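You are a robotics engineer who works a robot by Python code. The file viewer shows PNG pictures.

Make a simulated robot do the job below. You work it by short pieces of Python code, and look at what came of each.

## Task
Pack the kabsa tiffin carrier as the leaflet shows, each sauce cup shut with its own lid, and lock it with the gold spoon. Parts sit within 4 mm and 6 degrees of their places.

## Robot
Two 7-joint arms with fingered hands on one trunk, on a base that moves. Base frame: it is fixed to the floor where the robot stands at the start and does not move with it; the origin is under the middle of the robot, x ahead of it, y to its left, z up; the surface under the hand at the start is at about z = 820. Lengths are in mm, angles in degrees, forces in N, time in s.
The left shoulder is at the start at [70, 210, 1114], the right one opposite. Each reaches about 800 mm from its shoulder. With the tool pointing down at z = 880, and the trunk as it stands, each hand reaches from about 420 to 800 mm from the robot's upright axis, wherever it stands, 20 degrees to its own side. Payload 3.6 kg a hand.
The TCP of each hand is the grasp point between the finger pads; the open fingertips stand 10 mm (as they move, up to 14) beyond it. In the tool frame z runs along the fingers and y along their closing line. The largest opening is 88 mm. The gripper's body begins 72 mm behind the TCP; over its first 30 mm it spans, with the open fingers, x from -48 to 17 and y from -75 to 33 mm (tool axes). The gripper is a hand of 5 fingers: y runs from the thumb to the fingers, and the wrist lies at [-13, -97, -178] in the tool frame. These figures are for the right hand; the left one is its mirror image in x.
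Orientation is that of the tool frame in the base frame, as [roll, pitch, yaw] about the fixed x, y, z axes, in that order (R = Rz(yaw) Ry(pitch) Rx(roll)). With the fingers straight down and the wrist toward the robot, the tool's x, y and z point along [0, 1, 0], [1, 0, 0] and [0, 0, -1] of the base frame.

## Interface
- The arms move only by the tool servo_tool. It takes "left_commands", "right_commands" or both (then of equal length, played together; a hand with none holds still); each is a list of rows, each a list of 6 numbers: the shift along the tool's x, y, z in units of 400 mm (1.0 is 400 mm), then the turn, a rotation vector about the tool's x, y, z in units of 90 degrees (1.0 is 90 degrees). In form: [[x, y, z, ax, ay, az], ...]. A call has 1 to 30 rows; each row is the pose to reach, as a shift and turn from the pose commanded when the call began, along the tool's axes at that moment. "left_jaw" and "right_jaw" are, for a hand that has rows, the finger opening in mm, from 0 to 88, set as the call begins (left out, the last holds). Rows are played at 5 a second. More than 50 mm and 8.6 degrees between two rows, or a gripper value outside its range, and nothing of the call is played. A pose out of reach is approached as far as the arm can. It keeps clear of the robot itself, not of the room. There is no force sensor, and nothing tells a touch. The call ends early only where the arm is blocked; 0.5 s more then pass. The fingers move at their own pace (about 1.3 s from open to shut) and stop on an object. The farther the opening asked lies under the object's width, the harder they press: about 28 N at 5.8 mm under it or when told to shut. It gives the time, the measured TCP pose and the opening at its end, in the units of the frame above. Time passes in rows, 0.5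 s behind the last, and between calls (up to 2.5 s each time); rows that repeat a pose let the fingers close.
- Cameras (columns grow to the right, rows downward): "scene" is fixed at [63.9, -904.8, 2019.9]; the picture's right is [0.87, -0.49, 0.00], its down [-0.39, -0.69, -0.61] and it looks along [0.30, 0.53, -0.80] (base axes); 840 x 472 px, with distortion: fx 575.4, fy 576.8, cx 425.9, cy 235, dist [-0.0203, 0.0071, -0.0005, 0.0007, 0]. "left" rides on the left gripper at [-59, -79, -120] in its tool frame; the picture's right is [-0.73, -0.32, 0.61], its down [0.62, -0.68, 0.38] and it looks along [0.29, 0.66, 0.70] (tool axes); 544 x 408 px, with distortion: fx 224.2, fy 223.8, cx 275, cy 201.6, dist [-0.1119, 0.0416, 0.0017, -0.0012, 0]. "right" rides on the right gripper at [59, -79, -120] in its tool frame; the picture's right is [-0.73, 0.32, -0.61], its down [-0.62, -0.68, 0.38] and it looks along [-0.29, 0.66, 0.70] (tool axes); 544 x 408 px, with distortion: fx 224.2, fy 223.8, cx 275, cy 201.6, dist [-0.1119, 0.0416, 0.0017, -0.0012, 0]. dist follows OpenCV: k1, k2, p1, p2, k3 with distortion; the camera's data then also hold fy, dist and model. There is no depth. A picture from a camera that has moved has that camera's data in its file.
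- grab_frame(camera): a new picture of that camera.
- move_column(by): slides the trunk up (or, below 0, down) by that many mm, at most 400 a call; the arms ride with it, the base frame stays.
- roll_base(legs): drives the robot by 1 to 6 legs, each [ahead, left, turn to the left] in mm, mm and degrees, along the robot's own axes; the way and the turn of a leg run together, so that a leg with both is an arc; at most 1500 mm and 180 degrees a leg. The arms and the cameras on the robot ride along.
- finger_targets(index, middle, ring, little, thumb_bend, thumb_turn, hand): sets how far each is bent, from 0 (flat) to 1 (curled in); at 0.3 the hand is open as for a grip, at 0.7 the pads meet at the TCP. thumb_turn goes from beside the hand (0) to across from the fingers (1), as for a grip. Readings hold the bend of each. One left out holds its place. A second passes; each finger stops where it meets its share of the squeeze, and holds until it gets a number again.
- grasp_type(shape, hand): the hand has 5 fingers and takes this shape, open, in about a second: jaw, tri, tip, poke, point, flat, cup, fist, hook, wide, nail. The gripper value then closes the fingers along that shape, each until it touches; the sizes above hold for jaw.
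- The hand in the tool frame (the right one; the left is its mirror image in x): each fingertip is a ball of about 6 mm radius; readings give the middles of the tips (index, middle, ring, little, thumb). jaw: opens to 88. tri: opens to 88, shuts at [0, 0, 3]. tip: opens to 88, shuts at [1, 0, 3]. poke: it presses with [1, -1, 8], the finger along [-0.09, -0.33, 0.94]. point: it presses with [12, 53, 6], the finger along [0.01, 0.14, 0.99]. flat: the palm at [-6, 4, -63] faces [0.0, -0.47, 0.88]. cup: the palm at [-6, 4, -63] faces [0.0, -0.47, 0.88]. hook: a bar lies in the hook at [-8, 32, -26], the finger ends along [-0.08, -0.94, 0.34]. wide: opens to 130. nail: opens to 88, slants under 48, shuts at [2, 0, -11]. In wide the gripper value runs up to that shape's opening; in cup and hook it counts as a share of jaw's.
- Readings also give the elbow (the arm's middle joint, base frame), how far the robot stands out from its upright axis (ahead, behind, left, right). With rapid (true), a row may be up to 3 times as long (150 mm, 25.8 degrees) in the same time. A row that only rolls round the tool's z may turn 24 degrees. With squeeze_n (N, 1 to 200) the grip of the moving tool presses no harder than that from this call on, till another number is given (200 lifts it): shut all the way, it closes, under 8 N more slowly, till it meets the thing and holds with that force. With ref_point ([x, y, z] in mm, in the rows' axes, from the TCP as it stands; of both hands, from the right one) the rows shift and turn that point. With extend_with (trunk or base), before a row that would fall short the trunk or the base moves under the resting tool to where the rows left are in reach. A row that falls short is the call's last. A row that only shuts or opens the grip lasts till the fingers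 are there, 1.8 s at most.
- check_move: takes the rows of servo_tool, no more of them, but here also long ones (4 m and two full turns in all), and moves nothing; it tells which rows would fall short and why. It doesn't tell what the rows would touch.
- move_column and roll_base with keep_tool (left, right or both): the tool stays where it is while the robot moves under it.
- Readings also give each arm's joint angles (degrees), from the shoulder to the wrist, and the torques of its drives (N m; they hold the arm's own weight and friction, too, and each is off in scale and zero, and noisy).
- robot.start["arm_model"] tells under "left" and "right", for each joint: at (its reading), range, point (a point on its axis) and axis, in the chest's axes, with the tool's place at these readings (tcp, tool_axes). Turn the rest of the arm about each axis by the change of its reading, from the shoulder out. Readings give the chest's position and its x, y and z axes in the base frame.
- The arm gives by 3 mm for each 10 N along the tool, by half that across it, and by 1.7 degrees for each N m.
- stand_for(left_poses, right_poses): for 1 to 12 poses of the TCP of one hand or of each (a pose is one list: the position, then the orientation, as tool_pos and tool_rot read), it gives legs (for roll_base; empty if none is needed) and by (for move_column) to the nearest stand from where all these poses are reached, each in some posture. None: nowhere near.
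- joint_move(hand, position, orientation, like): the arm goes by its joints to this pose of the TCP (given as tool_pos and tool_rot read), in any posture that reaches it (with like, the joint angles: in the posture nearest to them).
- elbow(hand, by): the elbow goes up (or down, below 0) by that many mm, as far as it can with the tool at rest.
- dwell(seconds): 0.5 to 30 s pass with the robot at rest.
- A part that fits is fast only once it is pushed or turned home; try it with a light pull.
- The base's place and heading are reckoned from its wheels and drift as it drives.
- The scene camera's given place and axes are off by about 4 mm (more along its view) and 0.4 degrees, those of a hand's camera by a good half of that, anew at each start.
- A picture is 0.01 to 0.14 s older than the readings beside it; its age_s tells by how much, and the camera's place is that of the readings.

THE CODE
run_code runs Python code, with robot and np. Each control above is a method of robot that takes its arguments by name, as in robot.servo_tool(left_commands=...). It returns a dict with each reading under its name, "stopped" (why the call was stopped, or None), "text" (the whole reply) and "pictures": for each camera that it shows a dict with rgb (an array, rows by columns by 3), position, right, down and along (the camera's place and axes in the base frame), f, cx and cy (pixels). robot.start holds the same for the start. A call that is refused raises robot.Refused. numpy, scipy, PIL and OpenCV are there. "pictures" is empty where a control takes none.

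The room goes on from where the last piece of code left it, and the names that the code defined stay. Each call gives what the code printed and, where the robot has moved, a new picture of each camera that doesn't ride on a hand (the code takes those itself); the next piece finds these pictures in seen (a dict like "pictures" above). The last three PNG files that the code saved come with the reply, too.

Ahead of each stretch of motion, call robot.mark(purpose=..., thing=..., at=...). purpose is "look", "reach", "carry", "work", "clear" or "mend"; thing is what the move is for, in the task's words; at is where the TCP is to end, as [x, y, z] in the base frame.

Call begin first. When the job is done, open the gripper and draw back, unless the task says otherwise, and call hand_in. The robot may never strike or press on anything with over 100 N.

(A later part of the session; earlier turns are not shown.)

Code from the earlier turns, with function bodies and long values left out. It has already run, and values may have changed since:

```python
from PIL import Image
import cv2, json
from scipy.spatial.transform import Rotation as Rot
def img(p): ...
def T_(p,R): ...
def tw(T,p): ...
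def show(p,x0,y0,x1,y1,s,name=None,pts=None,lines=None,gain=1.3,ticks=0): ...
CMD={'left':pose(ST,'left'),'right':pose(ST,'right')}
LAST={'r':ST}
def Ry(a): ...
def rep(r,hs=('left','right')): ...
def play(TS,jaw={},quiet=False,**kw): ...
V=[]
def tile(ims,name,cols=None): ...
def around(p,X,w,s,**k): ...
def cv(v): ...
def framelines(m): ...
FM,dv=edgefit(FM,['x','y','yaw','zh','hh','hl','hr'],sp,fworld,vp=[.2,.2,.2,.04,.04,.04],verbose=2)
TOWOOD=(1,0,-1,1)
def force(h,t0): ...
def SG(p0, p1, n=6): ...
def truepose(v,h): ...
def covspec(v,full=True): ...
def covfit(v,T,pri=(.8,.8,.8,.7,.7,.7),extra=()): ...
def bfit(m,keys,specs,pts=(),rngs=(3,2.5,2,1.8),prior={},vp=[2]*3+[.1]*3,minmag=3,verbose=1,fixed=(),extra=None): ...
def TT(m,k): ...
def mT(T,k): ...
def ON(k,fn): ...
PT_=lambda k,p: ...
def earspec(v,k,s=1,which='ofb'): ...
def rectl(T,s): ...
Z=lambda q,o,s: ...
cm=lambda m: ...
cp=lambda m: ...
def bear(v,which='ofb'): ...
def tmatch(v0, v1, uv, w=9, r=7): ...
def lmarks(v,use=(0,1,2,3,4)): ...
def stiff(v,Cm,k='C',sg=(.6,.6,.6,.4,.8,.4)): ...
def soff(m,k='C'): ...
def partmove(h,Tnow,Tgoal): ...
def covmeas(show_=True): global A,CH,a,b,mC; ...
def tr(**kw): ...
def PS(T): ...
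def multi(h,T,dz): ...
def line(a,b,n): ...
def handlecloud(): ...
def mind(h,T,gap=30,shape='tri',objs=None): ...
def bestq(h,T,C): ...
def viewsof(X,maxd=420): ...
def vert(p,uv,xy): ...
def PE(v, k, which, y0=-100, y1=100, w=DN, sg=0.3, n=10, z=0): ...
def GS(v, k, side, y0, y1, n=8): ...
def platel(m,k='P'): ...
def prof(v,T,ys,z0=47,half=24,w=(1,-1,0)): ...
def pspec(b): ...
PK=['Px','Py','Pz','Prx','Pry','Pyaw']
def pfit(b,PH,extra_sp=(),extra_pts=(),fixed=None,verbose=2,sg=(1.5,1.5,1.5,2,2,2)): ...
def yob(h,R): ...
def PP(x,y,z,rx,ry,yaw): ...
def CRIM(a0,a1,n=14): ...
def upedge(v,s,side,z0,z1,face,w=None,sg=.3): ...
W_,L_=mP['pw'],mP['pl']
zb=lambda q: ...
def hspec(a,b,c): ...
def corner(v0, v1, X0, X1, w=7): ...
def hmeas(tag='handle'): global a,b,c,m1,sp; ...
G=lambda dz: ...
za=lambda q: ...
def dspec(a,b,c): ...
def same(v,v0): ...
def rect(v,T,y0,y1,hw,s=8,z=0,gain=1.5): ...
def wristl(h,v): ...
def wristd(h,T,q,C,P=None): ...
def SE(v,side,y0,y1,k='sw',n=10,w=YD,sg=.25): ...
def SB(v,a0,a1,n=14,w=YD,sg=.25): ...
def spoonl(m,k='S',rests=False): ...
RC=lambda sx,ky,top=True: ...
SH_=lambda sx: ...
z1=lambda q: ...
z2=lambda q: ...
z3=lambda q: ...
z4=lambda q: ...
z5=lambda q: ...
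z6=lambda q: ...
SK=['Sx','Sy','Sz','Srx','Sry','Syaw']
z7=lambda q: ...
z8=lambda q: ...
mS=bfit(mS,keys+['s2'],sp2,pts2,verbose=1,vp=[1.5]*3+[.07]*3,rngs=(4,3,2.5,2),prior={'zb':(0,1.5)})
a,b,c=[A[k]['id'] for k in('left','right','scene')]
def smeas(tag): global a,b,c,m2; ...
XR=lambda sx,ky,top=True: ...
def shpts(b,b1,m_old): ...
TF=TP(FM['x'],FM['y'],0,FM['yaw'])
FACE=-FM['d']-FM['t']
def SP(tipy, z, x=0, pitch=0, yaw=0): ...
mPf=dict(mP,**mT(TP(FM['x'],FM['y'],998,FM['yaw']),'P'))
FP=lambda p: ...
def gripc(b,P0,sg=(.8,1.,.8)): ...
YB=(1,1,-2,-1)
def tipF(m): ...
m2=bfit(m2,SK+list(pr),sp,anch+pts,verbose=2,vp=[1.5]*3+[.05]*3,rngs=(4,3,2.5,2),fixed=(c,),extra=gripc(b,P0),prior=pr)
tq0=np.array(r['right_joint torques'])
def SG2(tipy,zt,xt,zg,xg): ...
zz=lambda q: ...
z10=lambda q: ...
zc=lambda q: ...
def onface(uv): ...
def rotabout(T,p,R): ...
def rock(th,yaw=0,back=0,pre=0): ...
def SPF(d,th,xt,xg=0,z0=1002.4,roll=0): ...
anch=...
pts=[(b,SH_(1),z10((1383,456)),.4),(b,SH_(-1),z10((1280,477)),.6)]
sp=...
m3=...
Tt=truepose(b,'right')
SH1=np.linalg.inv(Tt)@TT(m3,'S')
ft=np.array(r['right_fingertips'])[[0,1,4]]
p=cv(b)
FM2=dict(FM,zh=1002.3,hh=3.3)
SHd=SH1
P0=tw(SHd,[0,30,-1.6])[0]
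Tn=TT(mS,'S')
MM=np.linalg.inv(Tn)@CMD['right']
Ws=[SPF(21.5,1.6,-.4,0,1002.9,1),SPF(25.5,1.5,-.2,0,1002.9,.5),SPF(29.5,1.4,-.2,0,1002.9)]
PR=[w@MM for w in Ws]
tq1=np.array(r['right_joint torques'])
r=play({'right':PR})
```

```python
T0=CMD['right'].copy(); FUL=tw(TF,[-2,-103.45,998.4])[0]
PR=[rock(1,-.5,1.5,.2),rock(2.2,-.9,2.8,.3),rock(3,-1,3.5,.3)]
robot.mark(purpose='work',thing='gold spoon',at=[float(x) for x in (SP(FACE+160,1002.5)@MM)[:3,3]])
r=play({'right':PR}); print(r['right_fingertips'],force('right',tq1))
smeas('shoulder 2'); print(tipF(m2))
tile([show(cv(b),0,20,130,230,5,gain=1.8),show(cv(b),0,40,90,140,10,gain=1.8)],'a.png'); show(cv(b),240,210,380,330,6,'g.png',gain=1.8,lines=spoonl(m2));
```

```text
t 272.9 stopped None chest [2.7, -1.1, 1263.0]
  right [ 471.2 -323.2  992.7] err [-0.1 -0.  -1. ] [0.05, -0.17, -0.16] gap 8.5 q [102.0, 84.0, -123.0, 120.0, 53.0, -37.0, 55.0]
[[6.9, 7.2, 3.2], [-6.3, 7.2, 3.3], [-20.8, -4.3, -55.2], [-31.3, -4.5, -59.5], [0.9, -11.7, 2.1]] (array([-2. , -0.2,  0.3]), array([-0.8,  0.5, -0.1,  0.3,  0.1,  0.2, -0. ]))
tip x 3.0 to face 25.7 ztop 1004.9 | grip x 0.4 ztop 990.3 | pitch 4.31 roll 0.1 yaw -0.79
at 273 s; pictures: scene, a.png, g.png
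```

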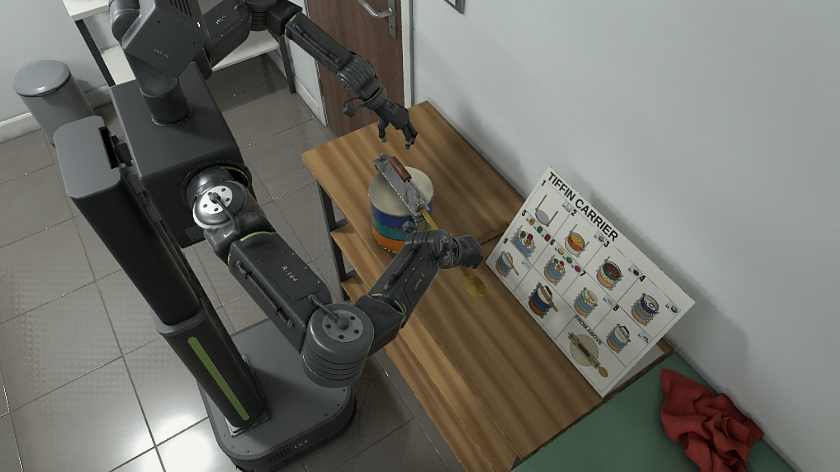

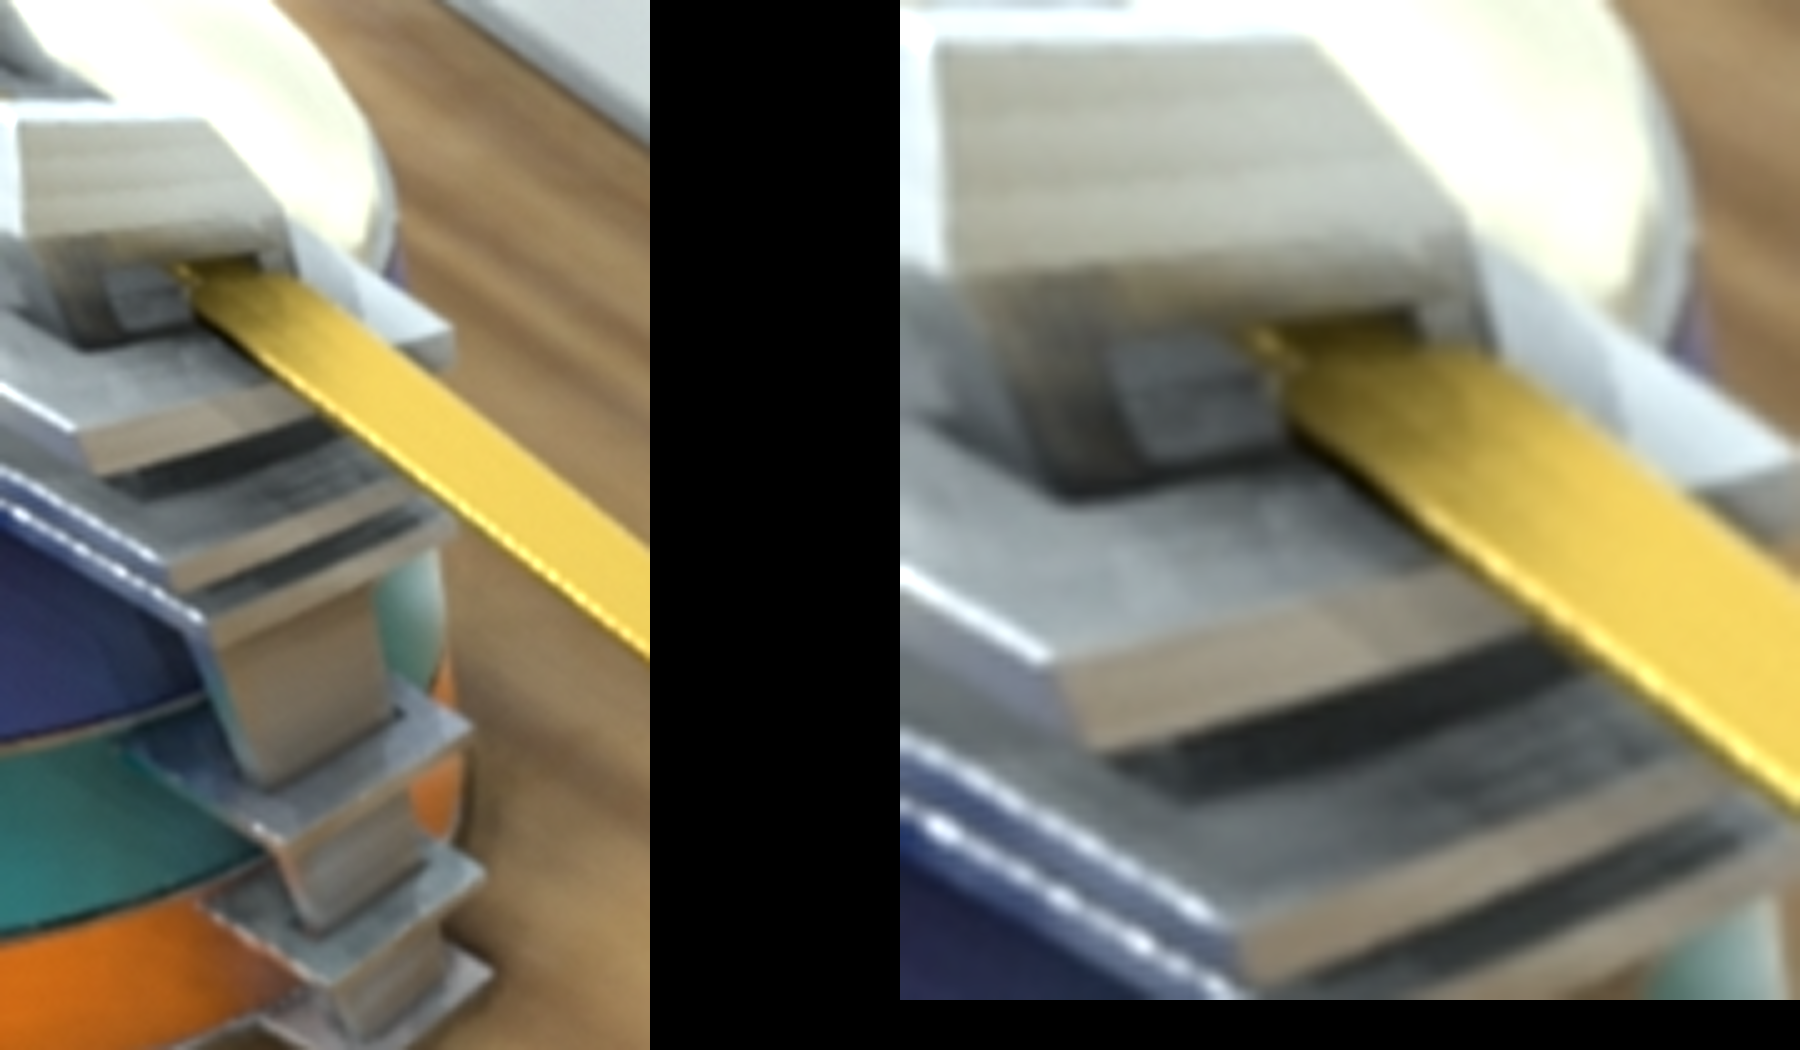

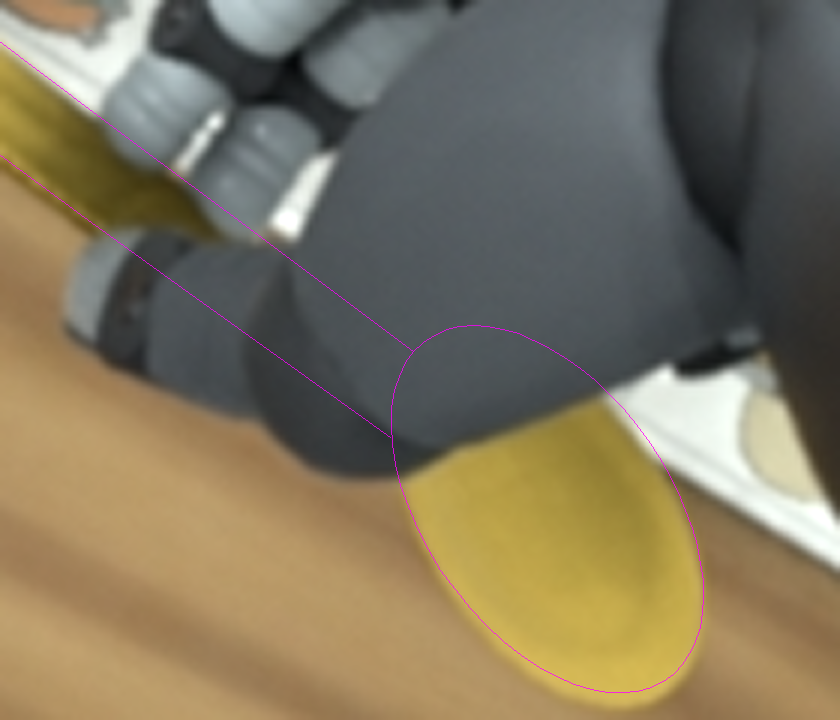

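```python
z10=lambda q:Z((q[0]-900,q[1]),(0,40),10)
anch=[(b,FP([FM['fw'],-FM['fo'],FM['zf']]),zz((496,972)),.8),(b,FP([16.9,-103.6,874.4]),zz((488,872)),1),(b,FP([16.9,-103.6,919.6]),zz((474,725)),1),(b,FP([-16.9,-103.6,874.4]),zz((326,985)),1),(b,FP([-16.9,-103.6,919.6]),zz((277,840)),1),
      (b,PT_('P',[W_,-L_,0]),zz((457,328)),.7),(b,PT_('P',[-W_,-L_,0]),z10((1056,667)),.5),(b,FP([7.1,FACE,1005.6]),z10((1415,308)),.5),(b,FP([-7,FACE,1005.6]),z10((1105,338)),.7),(b,FP([-7,FACE,999]),z10((1150,460)),.6)]
pts=[(b,SH_(-1),z10((1305,365)),1)]
m2.update({k:mPf[k] for k in PK+['pw','pl','pt','gz','gr']})
sp=[SE(b,1,120,192,n=16,w=YB),SE(b,1,60,100,n=12,w=YB),SE(b,-1,56,192,n=24,w=(-1,2,-1,-1),sg=.6),SB(b,190,300,w=(0,1,-1,-1)),SB(c,130,410,24,w=(0,1,-1,-1)),SE(c,1,168,190,n=10,w=YB),SE(c,-1,168,190,n=10,w=YB,sg=.5),(b,ON('P',SG([-17,-L_,0],[-7,-L_,0])),TOWOOD,.3)]
m3=bfit(m2,SK+['Px','Pyaw'],sp,anch+pts,verbose=2,vp=[1.5]*3+[.05]*3,rngs=(6,5,4,3,2.5,2),fixed=(c,),extra=gripc(b,P0,(2,1,1.5)),prior={'Px':(461.7,.7),'Pyaw':(1.7,.4)})
print(tipF(m3),'shoulder',np.round(tw(np.linalg.inv(TF)@TT(m3,'S'),[0,199.3,0])[0]-[0,FACE,0],2)); Tt=truepose(b,'right'); SH1=np.linalg.inv(Tt)@TT(m3,'S'); print(tw(SH1,[0,30,-1.6]),np.degrees(Rot.from_matrix(SHd[:3,:3].T@SH1[:3,:3]).as_rotvec()))
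ft=np.array(r['right_fingertips'])[[0,1,4]]; print('tips in spoon frame',np.round(tw(np.linalg.inv(SH1),ft),2).tolist())
p=cv(b)
tile([show(p,5,55,71,105,14,gain=2.2),show(p,5,55,71,105,14,gain=2.2,lines=spoonl(m3)+framelines(FM2)[1:])],'a.png')
```

```text
{'Sx': '469.21~0.45', 'Sy': '-363.00~0.58', 'Sz': '986.13~0.75', 'Srx': '5.16~0.23', 'Sry': '-0.35~1.10', 'Syaw': '0.63~0.18', 'Px': '462.09~0.49', 'Pyaw': '1.97~0.25'}
0:v267:16:-0.12 1:v267:12:0.15 2:v267:24:-0.16 3:v267:14:0.00 4:v269:20:0.22 5:v269:10:0.18 6:v269:10:-0.32 7:v267:6:0.05
p0:v267:[-0.2, -1.4] p1:v267:[0.5, -1.3] p2:v267:[-0.1, 0.7] p3:v267:[2.3, -1.0] p4:v267:[1.8, 1.3] p5:v267:[-0.2, -0.3] p6:v267:[-0.1, -0.7] p7:v267:[0.2, -0.8] p8:v267:[-0.5, 0.7] p9:v267:[0.4, 0.6] p10:v267:[-1.6, 0.4]
267 [0.01, 0.01, -0.01] [-0.2 -0.1 -0.1]
tip x 2.8 to face 23.6 ztop 1006.3 | grip x -0.6 ztop 988.8 | pitch 5.16 roll -0.3 yaw -1.04 shoulder [   2.4   -1.3 1004. ]
[[-9.8 -2.7  4.2]] [ 0.9 -0.4 -0.2]
tips in spoon frame [[9.25, 46.92, 0.82], [9.75, 33.76, -0.07], [-9.44, 40.21, 0.77]]
at 273 s; pictures: a.png
```

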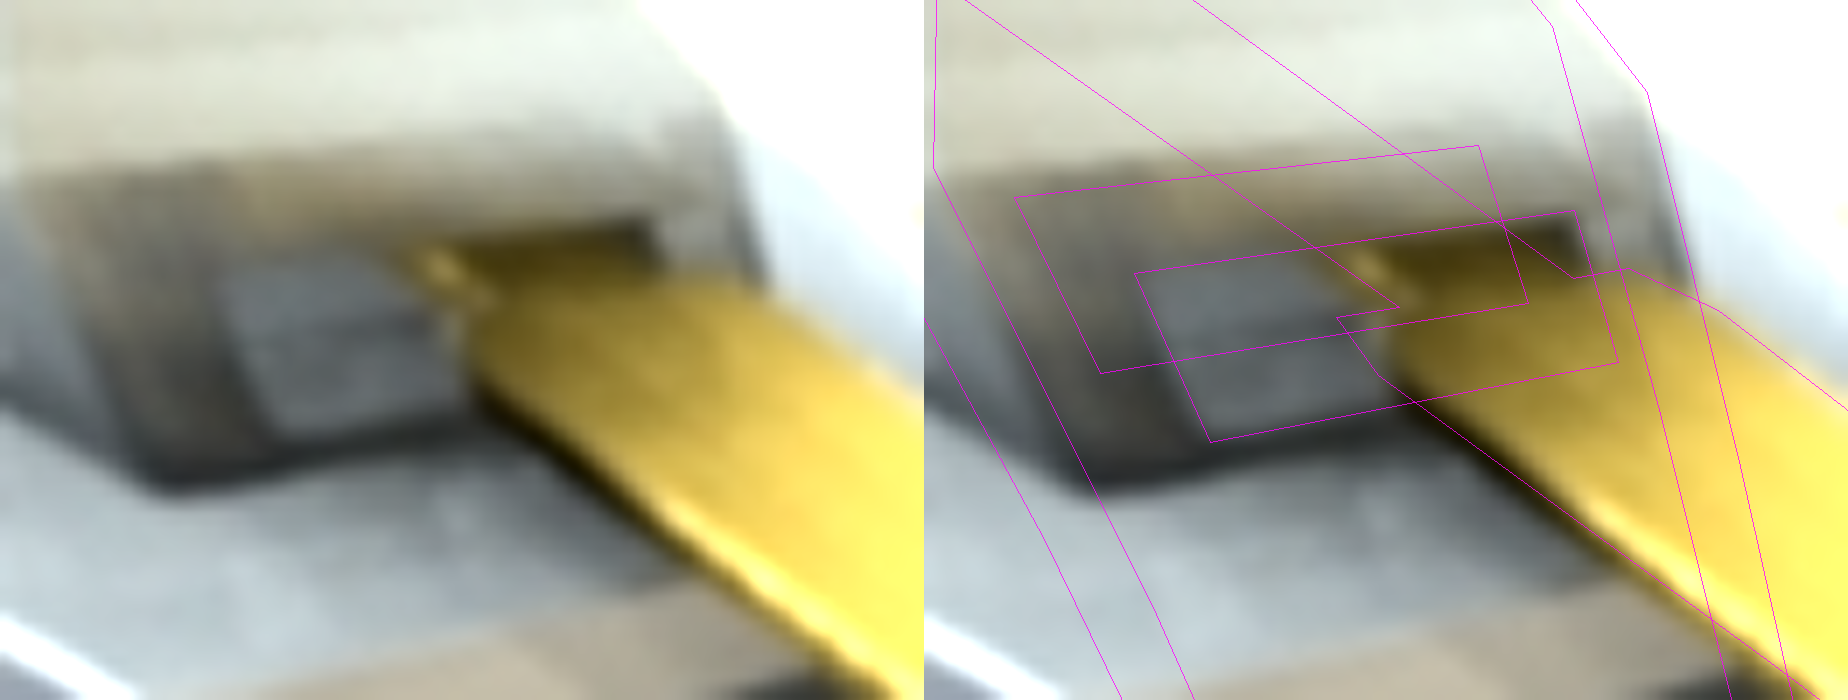

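```python
mS.update({k:m3[k] for k in SK}); SHd=SH1; P0=tw(SHd,[0,30,-1.6])[0]; MM=np.linalg.inv(TT(mS,'S'))@CMD['right']
print(tipF(mS)); print(a,b,c)
rep(LAST['r'])
print(force('right',tq1))
hole=tw(TF,[0,FACE,1002])[0]
ims=[around(cv(b),hole,80,8,gain=1.3),around(cv(c),hole,80,8,gain=1.3),around(cv(a),hole,80,8,gain=1.3)]
tile(ims,'t1.png')
tile([show(cv(b),0,0,544,408,2,gain=1.2),show(cv(c),300,150,572,354,4,gain=1.2)],'t2.png',cols=1)
```

```text
tip x 2.8 to face 23.6 ztop 1006.3 | grip x -0.6 ztop 988.8 | pitch 5.16 roll -0.3 yaw -1.04
268 267 269
t 272.9 stopped None chest [2.7, -1.1, 1263.0]
  left [525.3  75.1 985.4] err [ 2.7 -0.8  0.4] [-0.21, -0.07, -0.1] gap 52.2 q [92.0, 41.0, -111.0, 106.0, 66.0, -37.0, 32.0]
  right [ 471.2 -323.2  992.7] err [-0.1 -0.  -1. ] [0.05, -0.17, -0.16] gap 8.5 q [102.0, 84.0, -123.0, 120.0, 53.0, -37.0, 55.0]
(array([-2. , -0.2,  0.3]), array([-0.8,  0.5, -0.1,  0.3,  0.1,  0.2, -0. ]))
at 273 s; pictures: t1.png, t2.png
```

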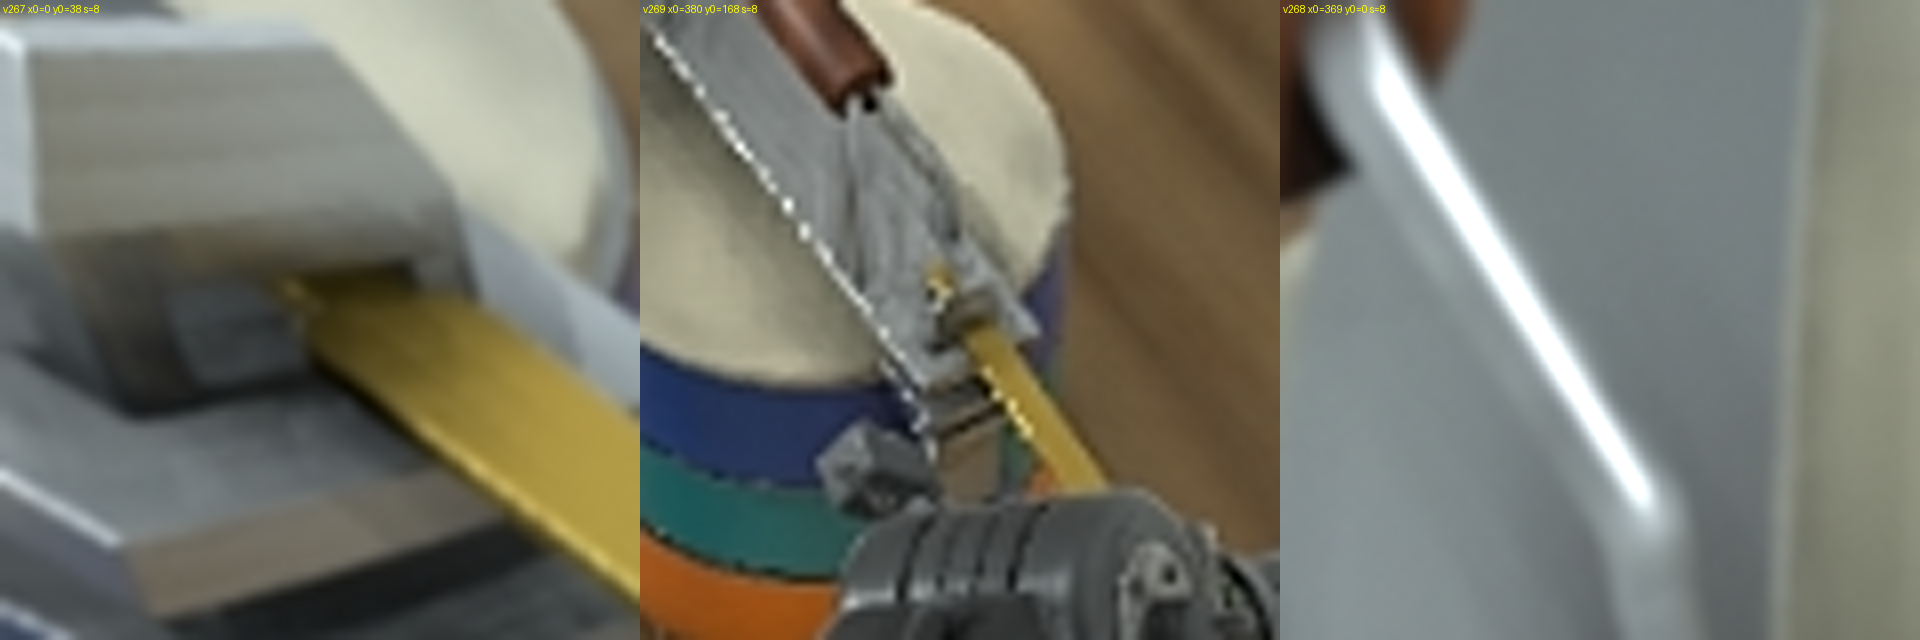

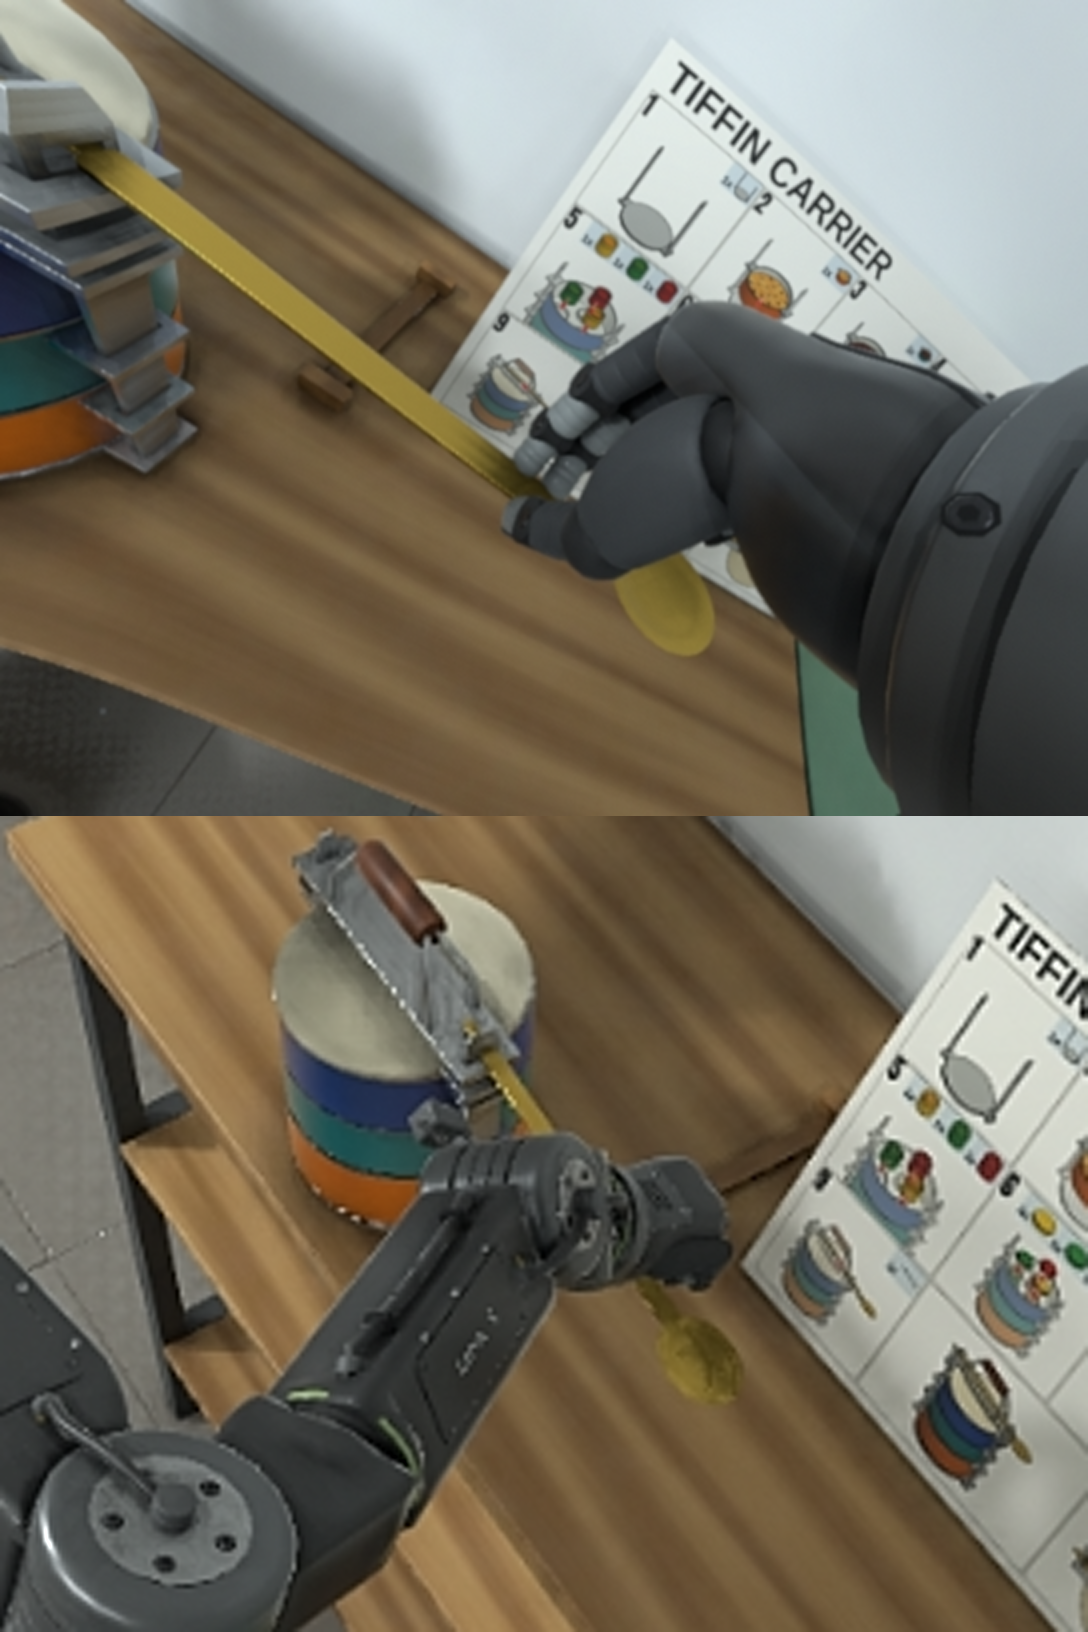

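```python
Ts=[SPF(d,5.15,xt,-0.6,1003.3)@MM for d,xt in [(23.9,1.9),(24.6,1.4),(25.6,1.2),(26.6,1.1),(27.6,1.0),(28.5,1.0)]]
print([np.round(T[:3,3]-CMD['right'][:3,3],1).tolist() for T in Ts])
robot.mark(purpose='work',thing='gold spoon through the right upright',at=[float(x) for x in Ts[-1][:3,3]])
play({'right':Ts})
print(force('right',tq1))
smeas('sh3')
ims=[around(cv(b),hole,80,8,gain=1.3),around(cv(c),hole,80,8,gain=1.3)]
tile(ims,'t1.png')
```

```text
[[-0.1, 0.3, -0.0], [-0.1, 1.0, 0.0], [-0.2, 2.0, 0.1], [-0.2, 3.0, 0.2], [-0.2, 4.0, 0.3], [-0.3, 4.9, 0.4]]
t 274.3 stopped None chest [3.7, -3.4, 1262.2]
  right [ 471.5 -321.3  992.5] err [ 0.5 -3.  -1.5] [0.15, -0.41, -0.3] gap 8.6 q [102.0, 84.0, -122.0, 121.0, 53.0, -37.0, 56.0]
(array([-3.1,  5.4,  2.2]), array([ 0. , -1.4,  0.1,  3. ,  0.3,  1. ,  0.2]))
at 274 s; pictures: scene, t1.png
```

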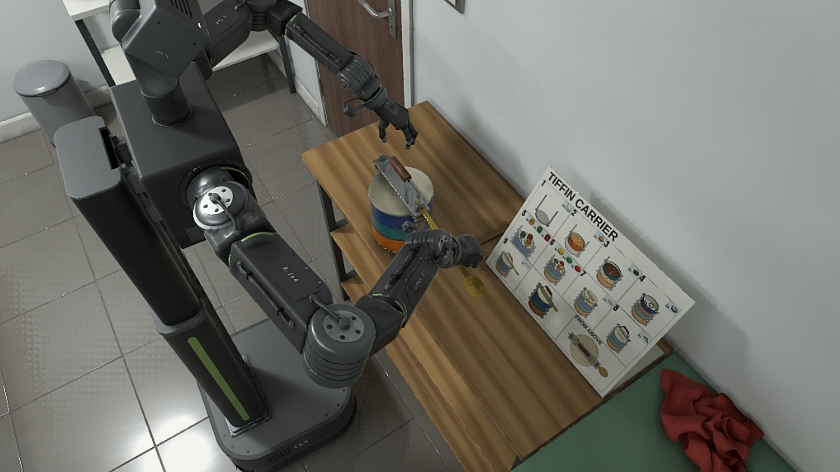

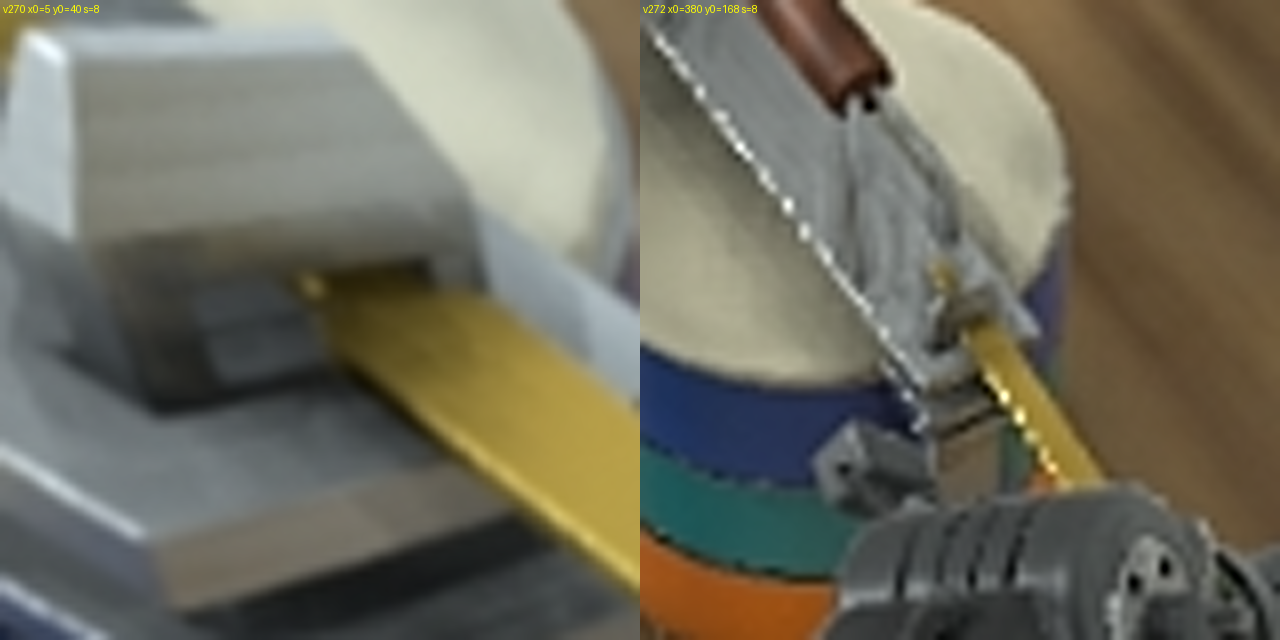

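```python
print(FM2)
print(tipF(m2))
ims=[show(cv(v),0,30,100,130,9,gain=1.4,lines=(spoonl(m)+framelines(FM2)) if l else None) for l in (0,1) for v,m in ((267,mS),(b,m2))]
tile(ims,'t1.png',cols=2)
```

```text
{'x': np.float64(461.76144751865286), 'y': np.float64(-68.83756294362965), 'yaw': np.float64(1.6749336812193307), 'zb': np.float64(826.8999748354679), 'R': np.float64(77.87270567830379), 'fo': np.float64(100.24499973746602), 'fw': np.float64(17.618376424135015), 'zf': np.float64(826.080358587824), 'd': np.float64(92.76572091103877), 't': np.float64(1.7672438026185353), 'wl': np.float64(7.758549425703406), 'wr': np.float64(10.690448306910218), 'zt': np.float64(1017.7556861243596), 'ch': 3.3, 'chh': 8.0, 'zh': 1002.3, 'hl': 4.0, 'hr': 7.0, 'hh': 3.3, 'fh': 0}
tip x 1.4 to face 26.2 ztop 1006.0 | grip x -0.4 ztop 988.7 | pitch 5.13 roll -0.4 yaw -0.57
at 274 s; pictures: t1.png
```

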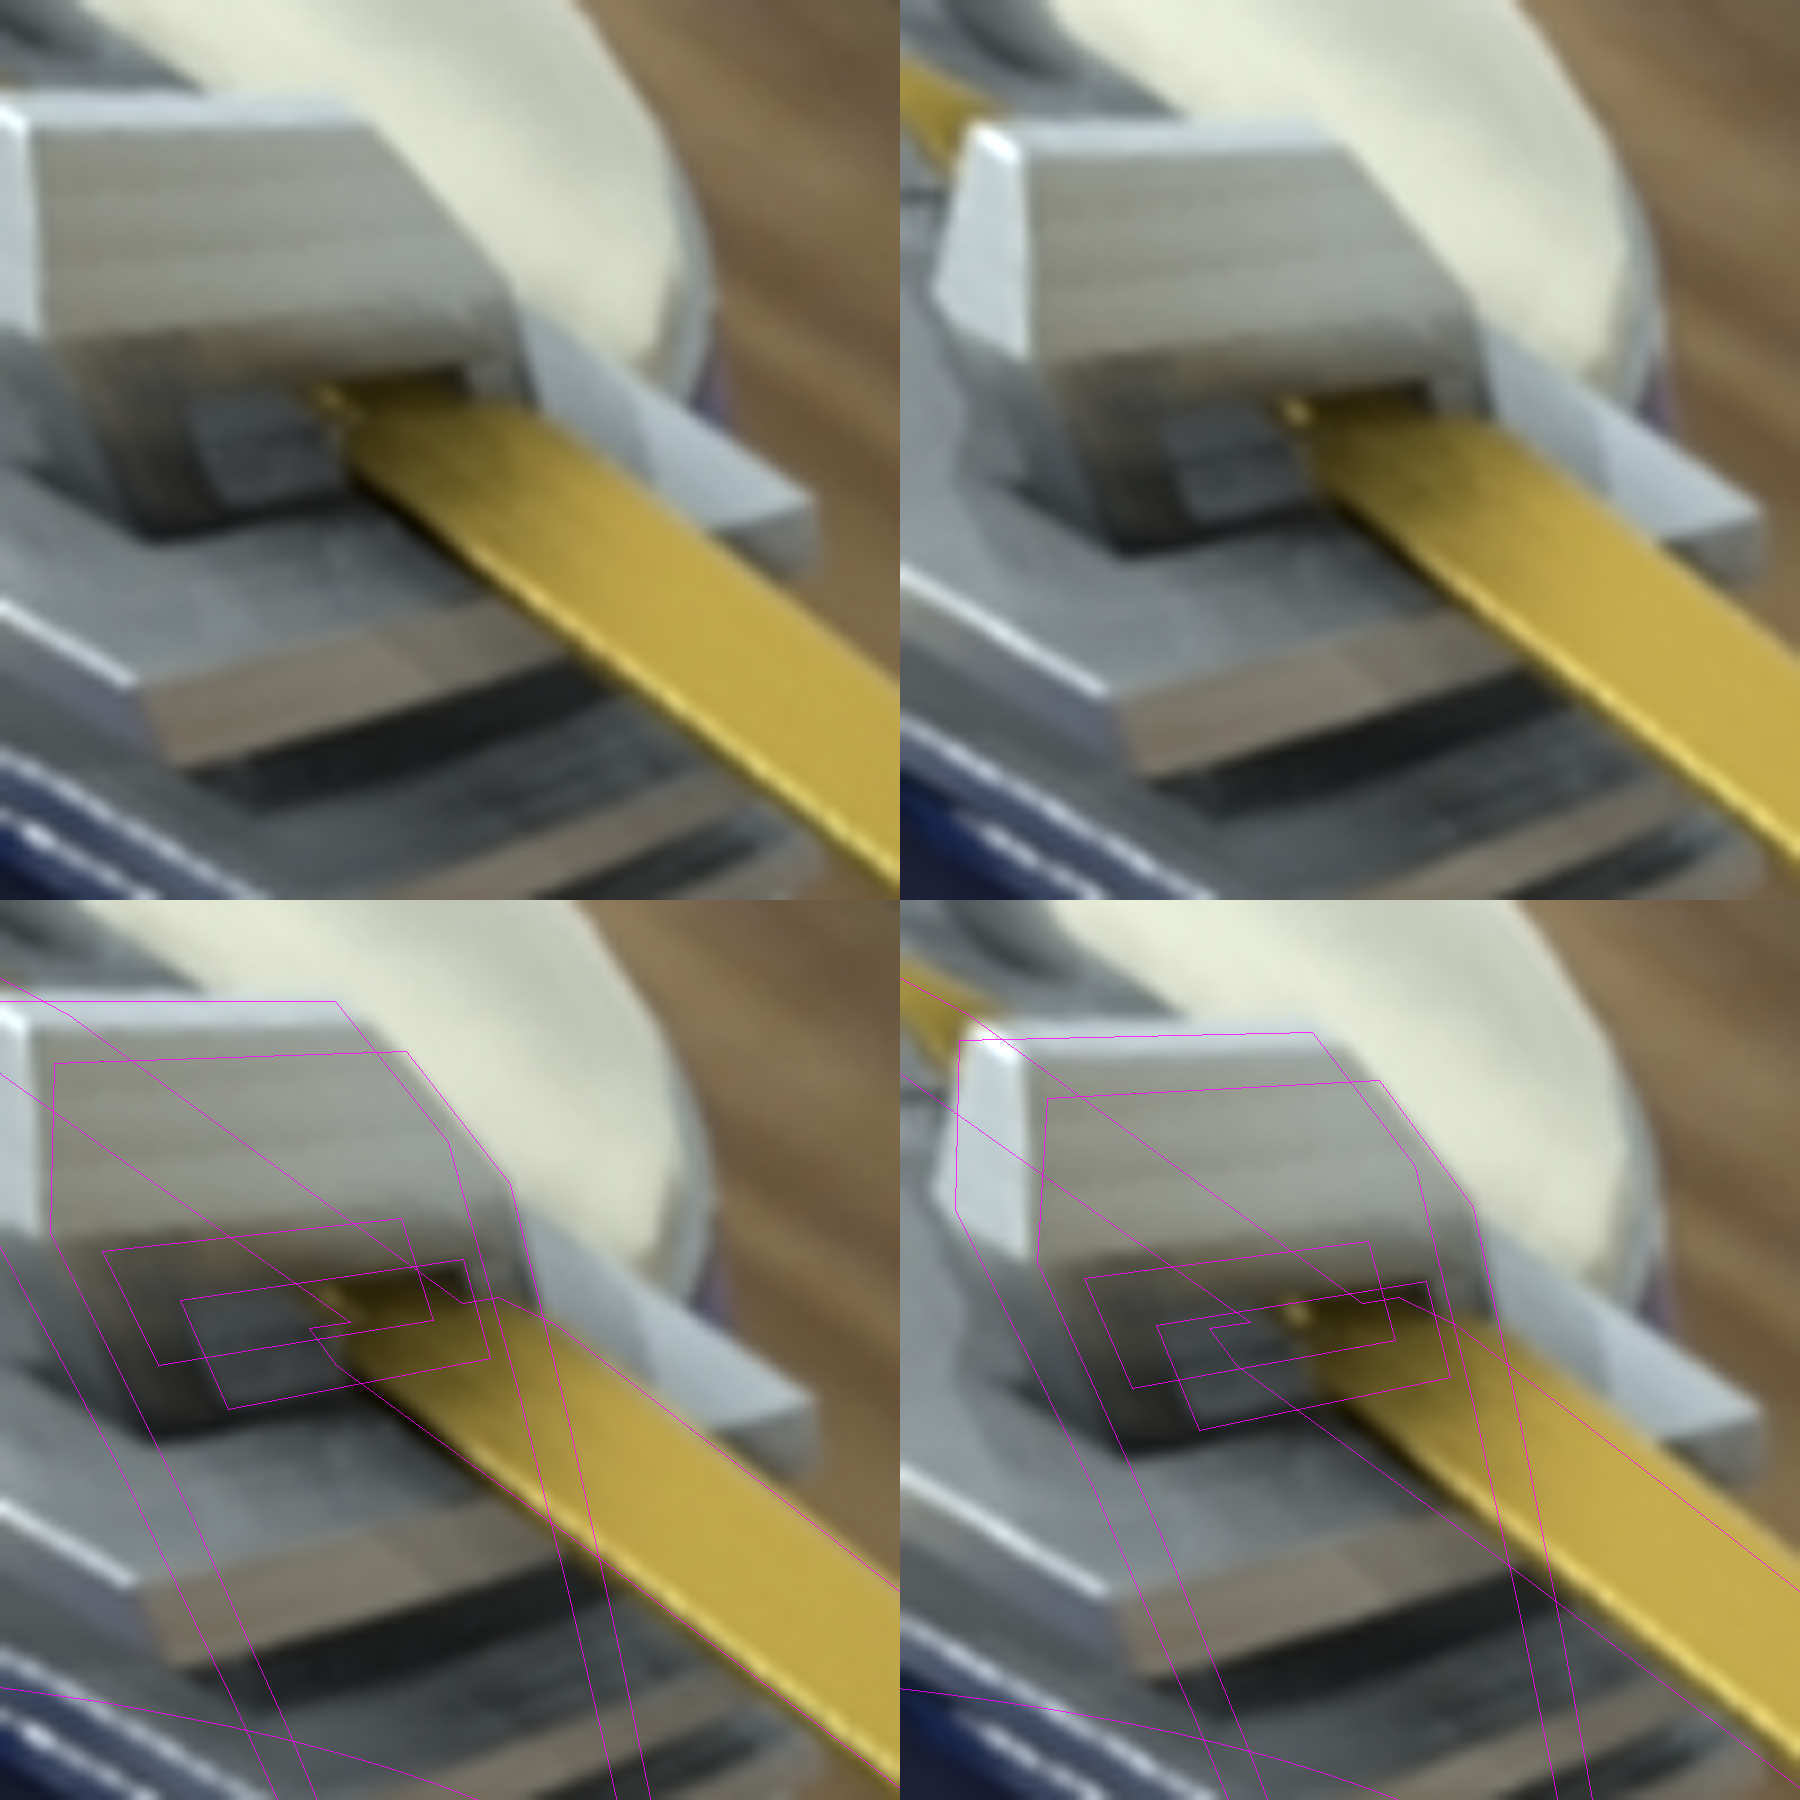

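```python
p=cv(b)
# anchor the hand camera on frame features seen in the previous view
feat=[(53.5,61.5),(56,62),(17,90),(90,85),(15,106),(38,41),(21,74)]
pts=[]
for uv in feat:
    try:
        q,s=tmatch(267,b,np.array(uv,float),w=6,r=7); print(uv,np.round(q-uv,2),round(s,3))
    except Exception as e: print(uv,'x')
def sspec(b,c):
    return [SE(b,1,70,190,n=14),SE(b,-1,70,190,n=14),SB(b,200,380),SE(c,1,165,195,n=8),SE(c,-1,165,195,n=8),SB(c,150,390)]
tile([show(cv(v),405,190,465,250,14,gain=1.4) for v in (269,c)],'t1.png')
A0=img(V[269]).astype(float)[190:300,400:500]; A1=img(V[c]).astype(float)[190:300,400:500]
Image.fromarray(np.clip(128+3*cv2.resize(A1-A0,None,fx=9,fy=9,interpolation=cv2.INTER_CUBIC),0,255).astype(np.uint8)).save('t2.png')
A0=img(V[267]).astype(float); A1=img(V[b]).astype(float)
Image.fromarray(np.clip(128+2*cv2.resize((A1-A0)[40:360,:400],None,fx=4,fy=4,interpolation=cv2.INTER_CUBIC),0,255).astype(np.uint8)).save('t3.png')
```

```text
(53.5, 61.5) [6.8 1.7] 0.997
(56, 62) [6.8 1.7] 0.997
(17, 90) [7.  1.5] 0.989
(90, 85) [5.3 1.2] 0.996
(15, 106) [7.  0.8] 0.969
(38, 41) [7.  2.2] 0.978
(21, 74) [7. 2.] 0.936
at 274 s; pictures: t1.png, t2.png, t3.png
```

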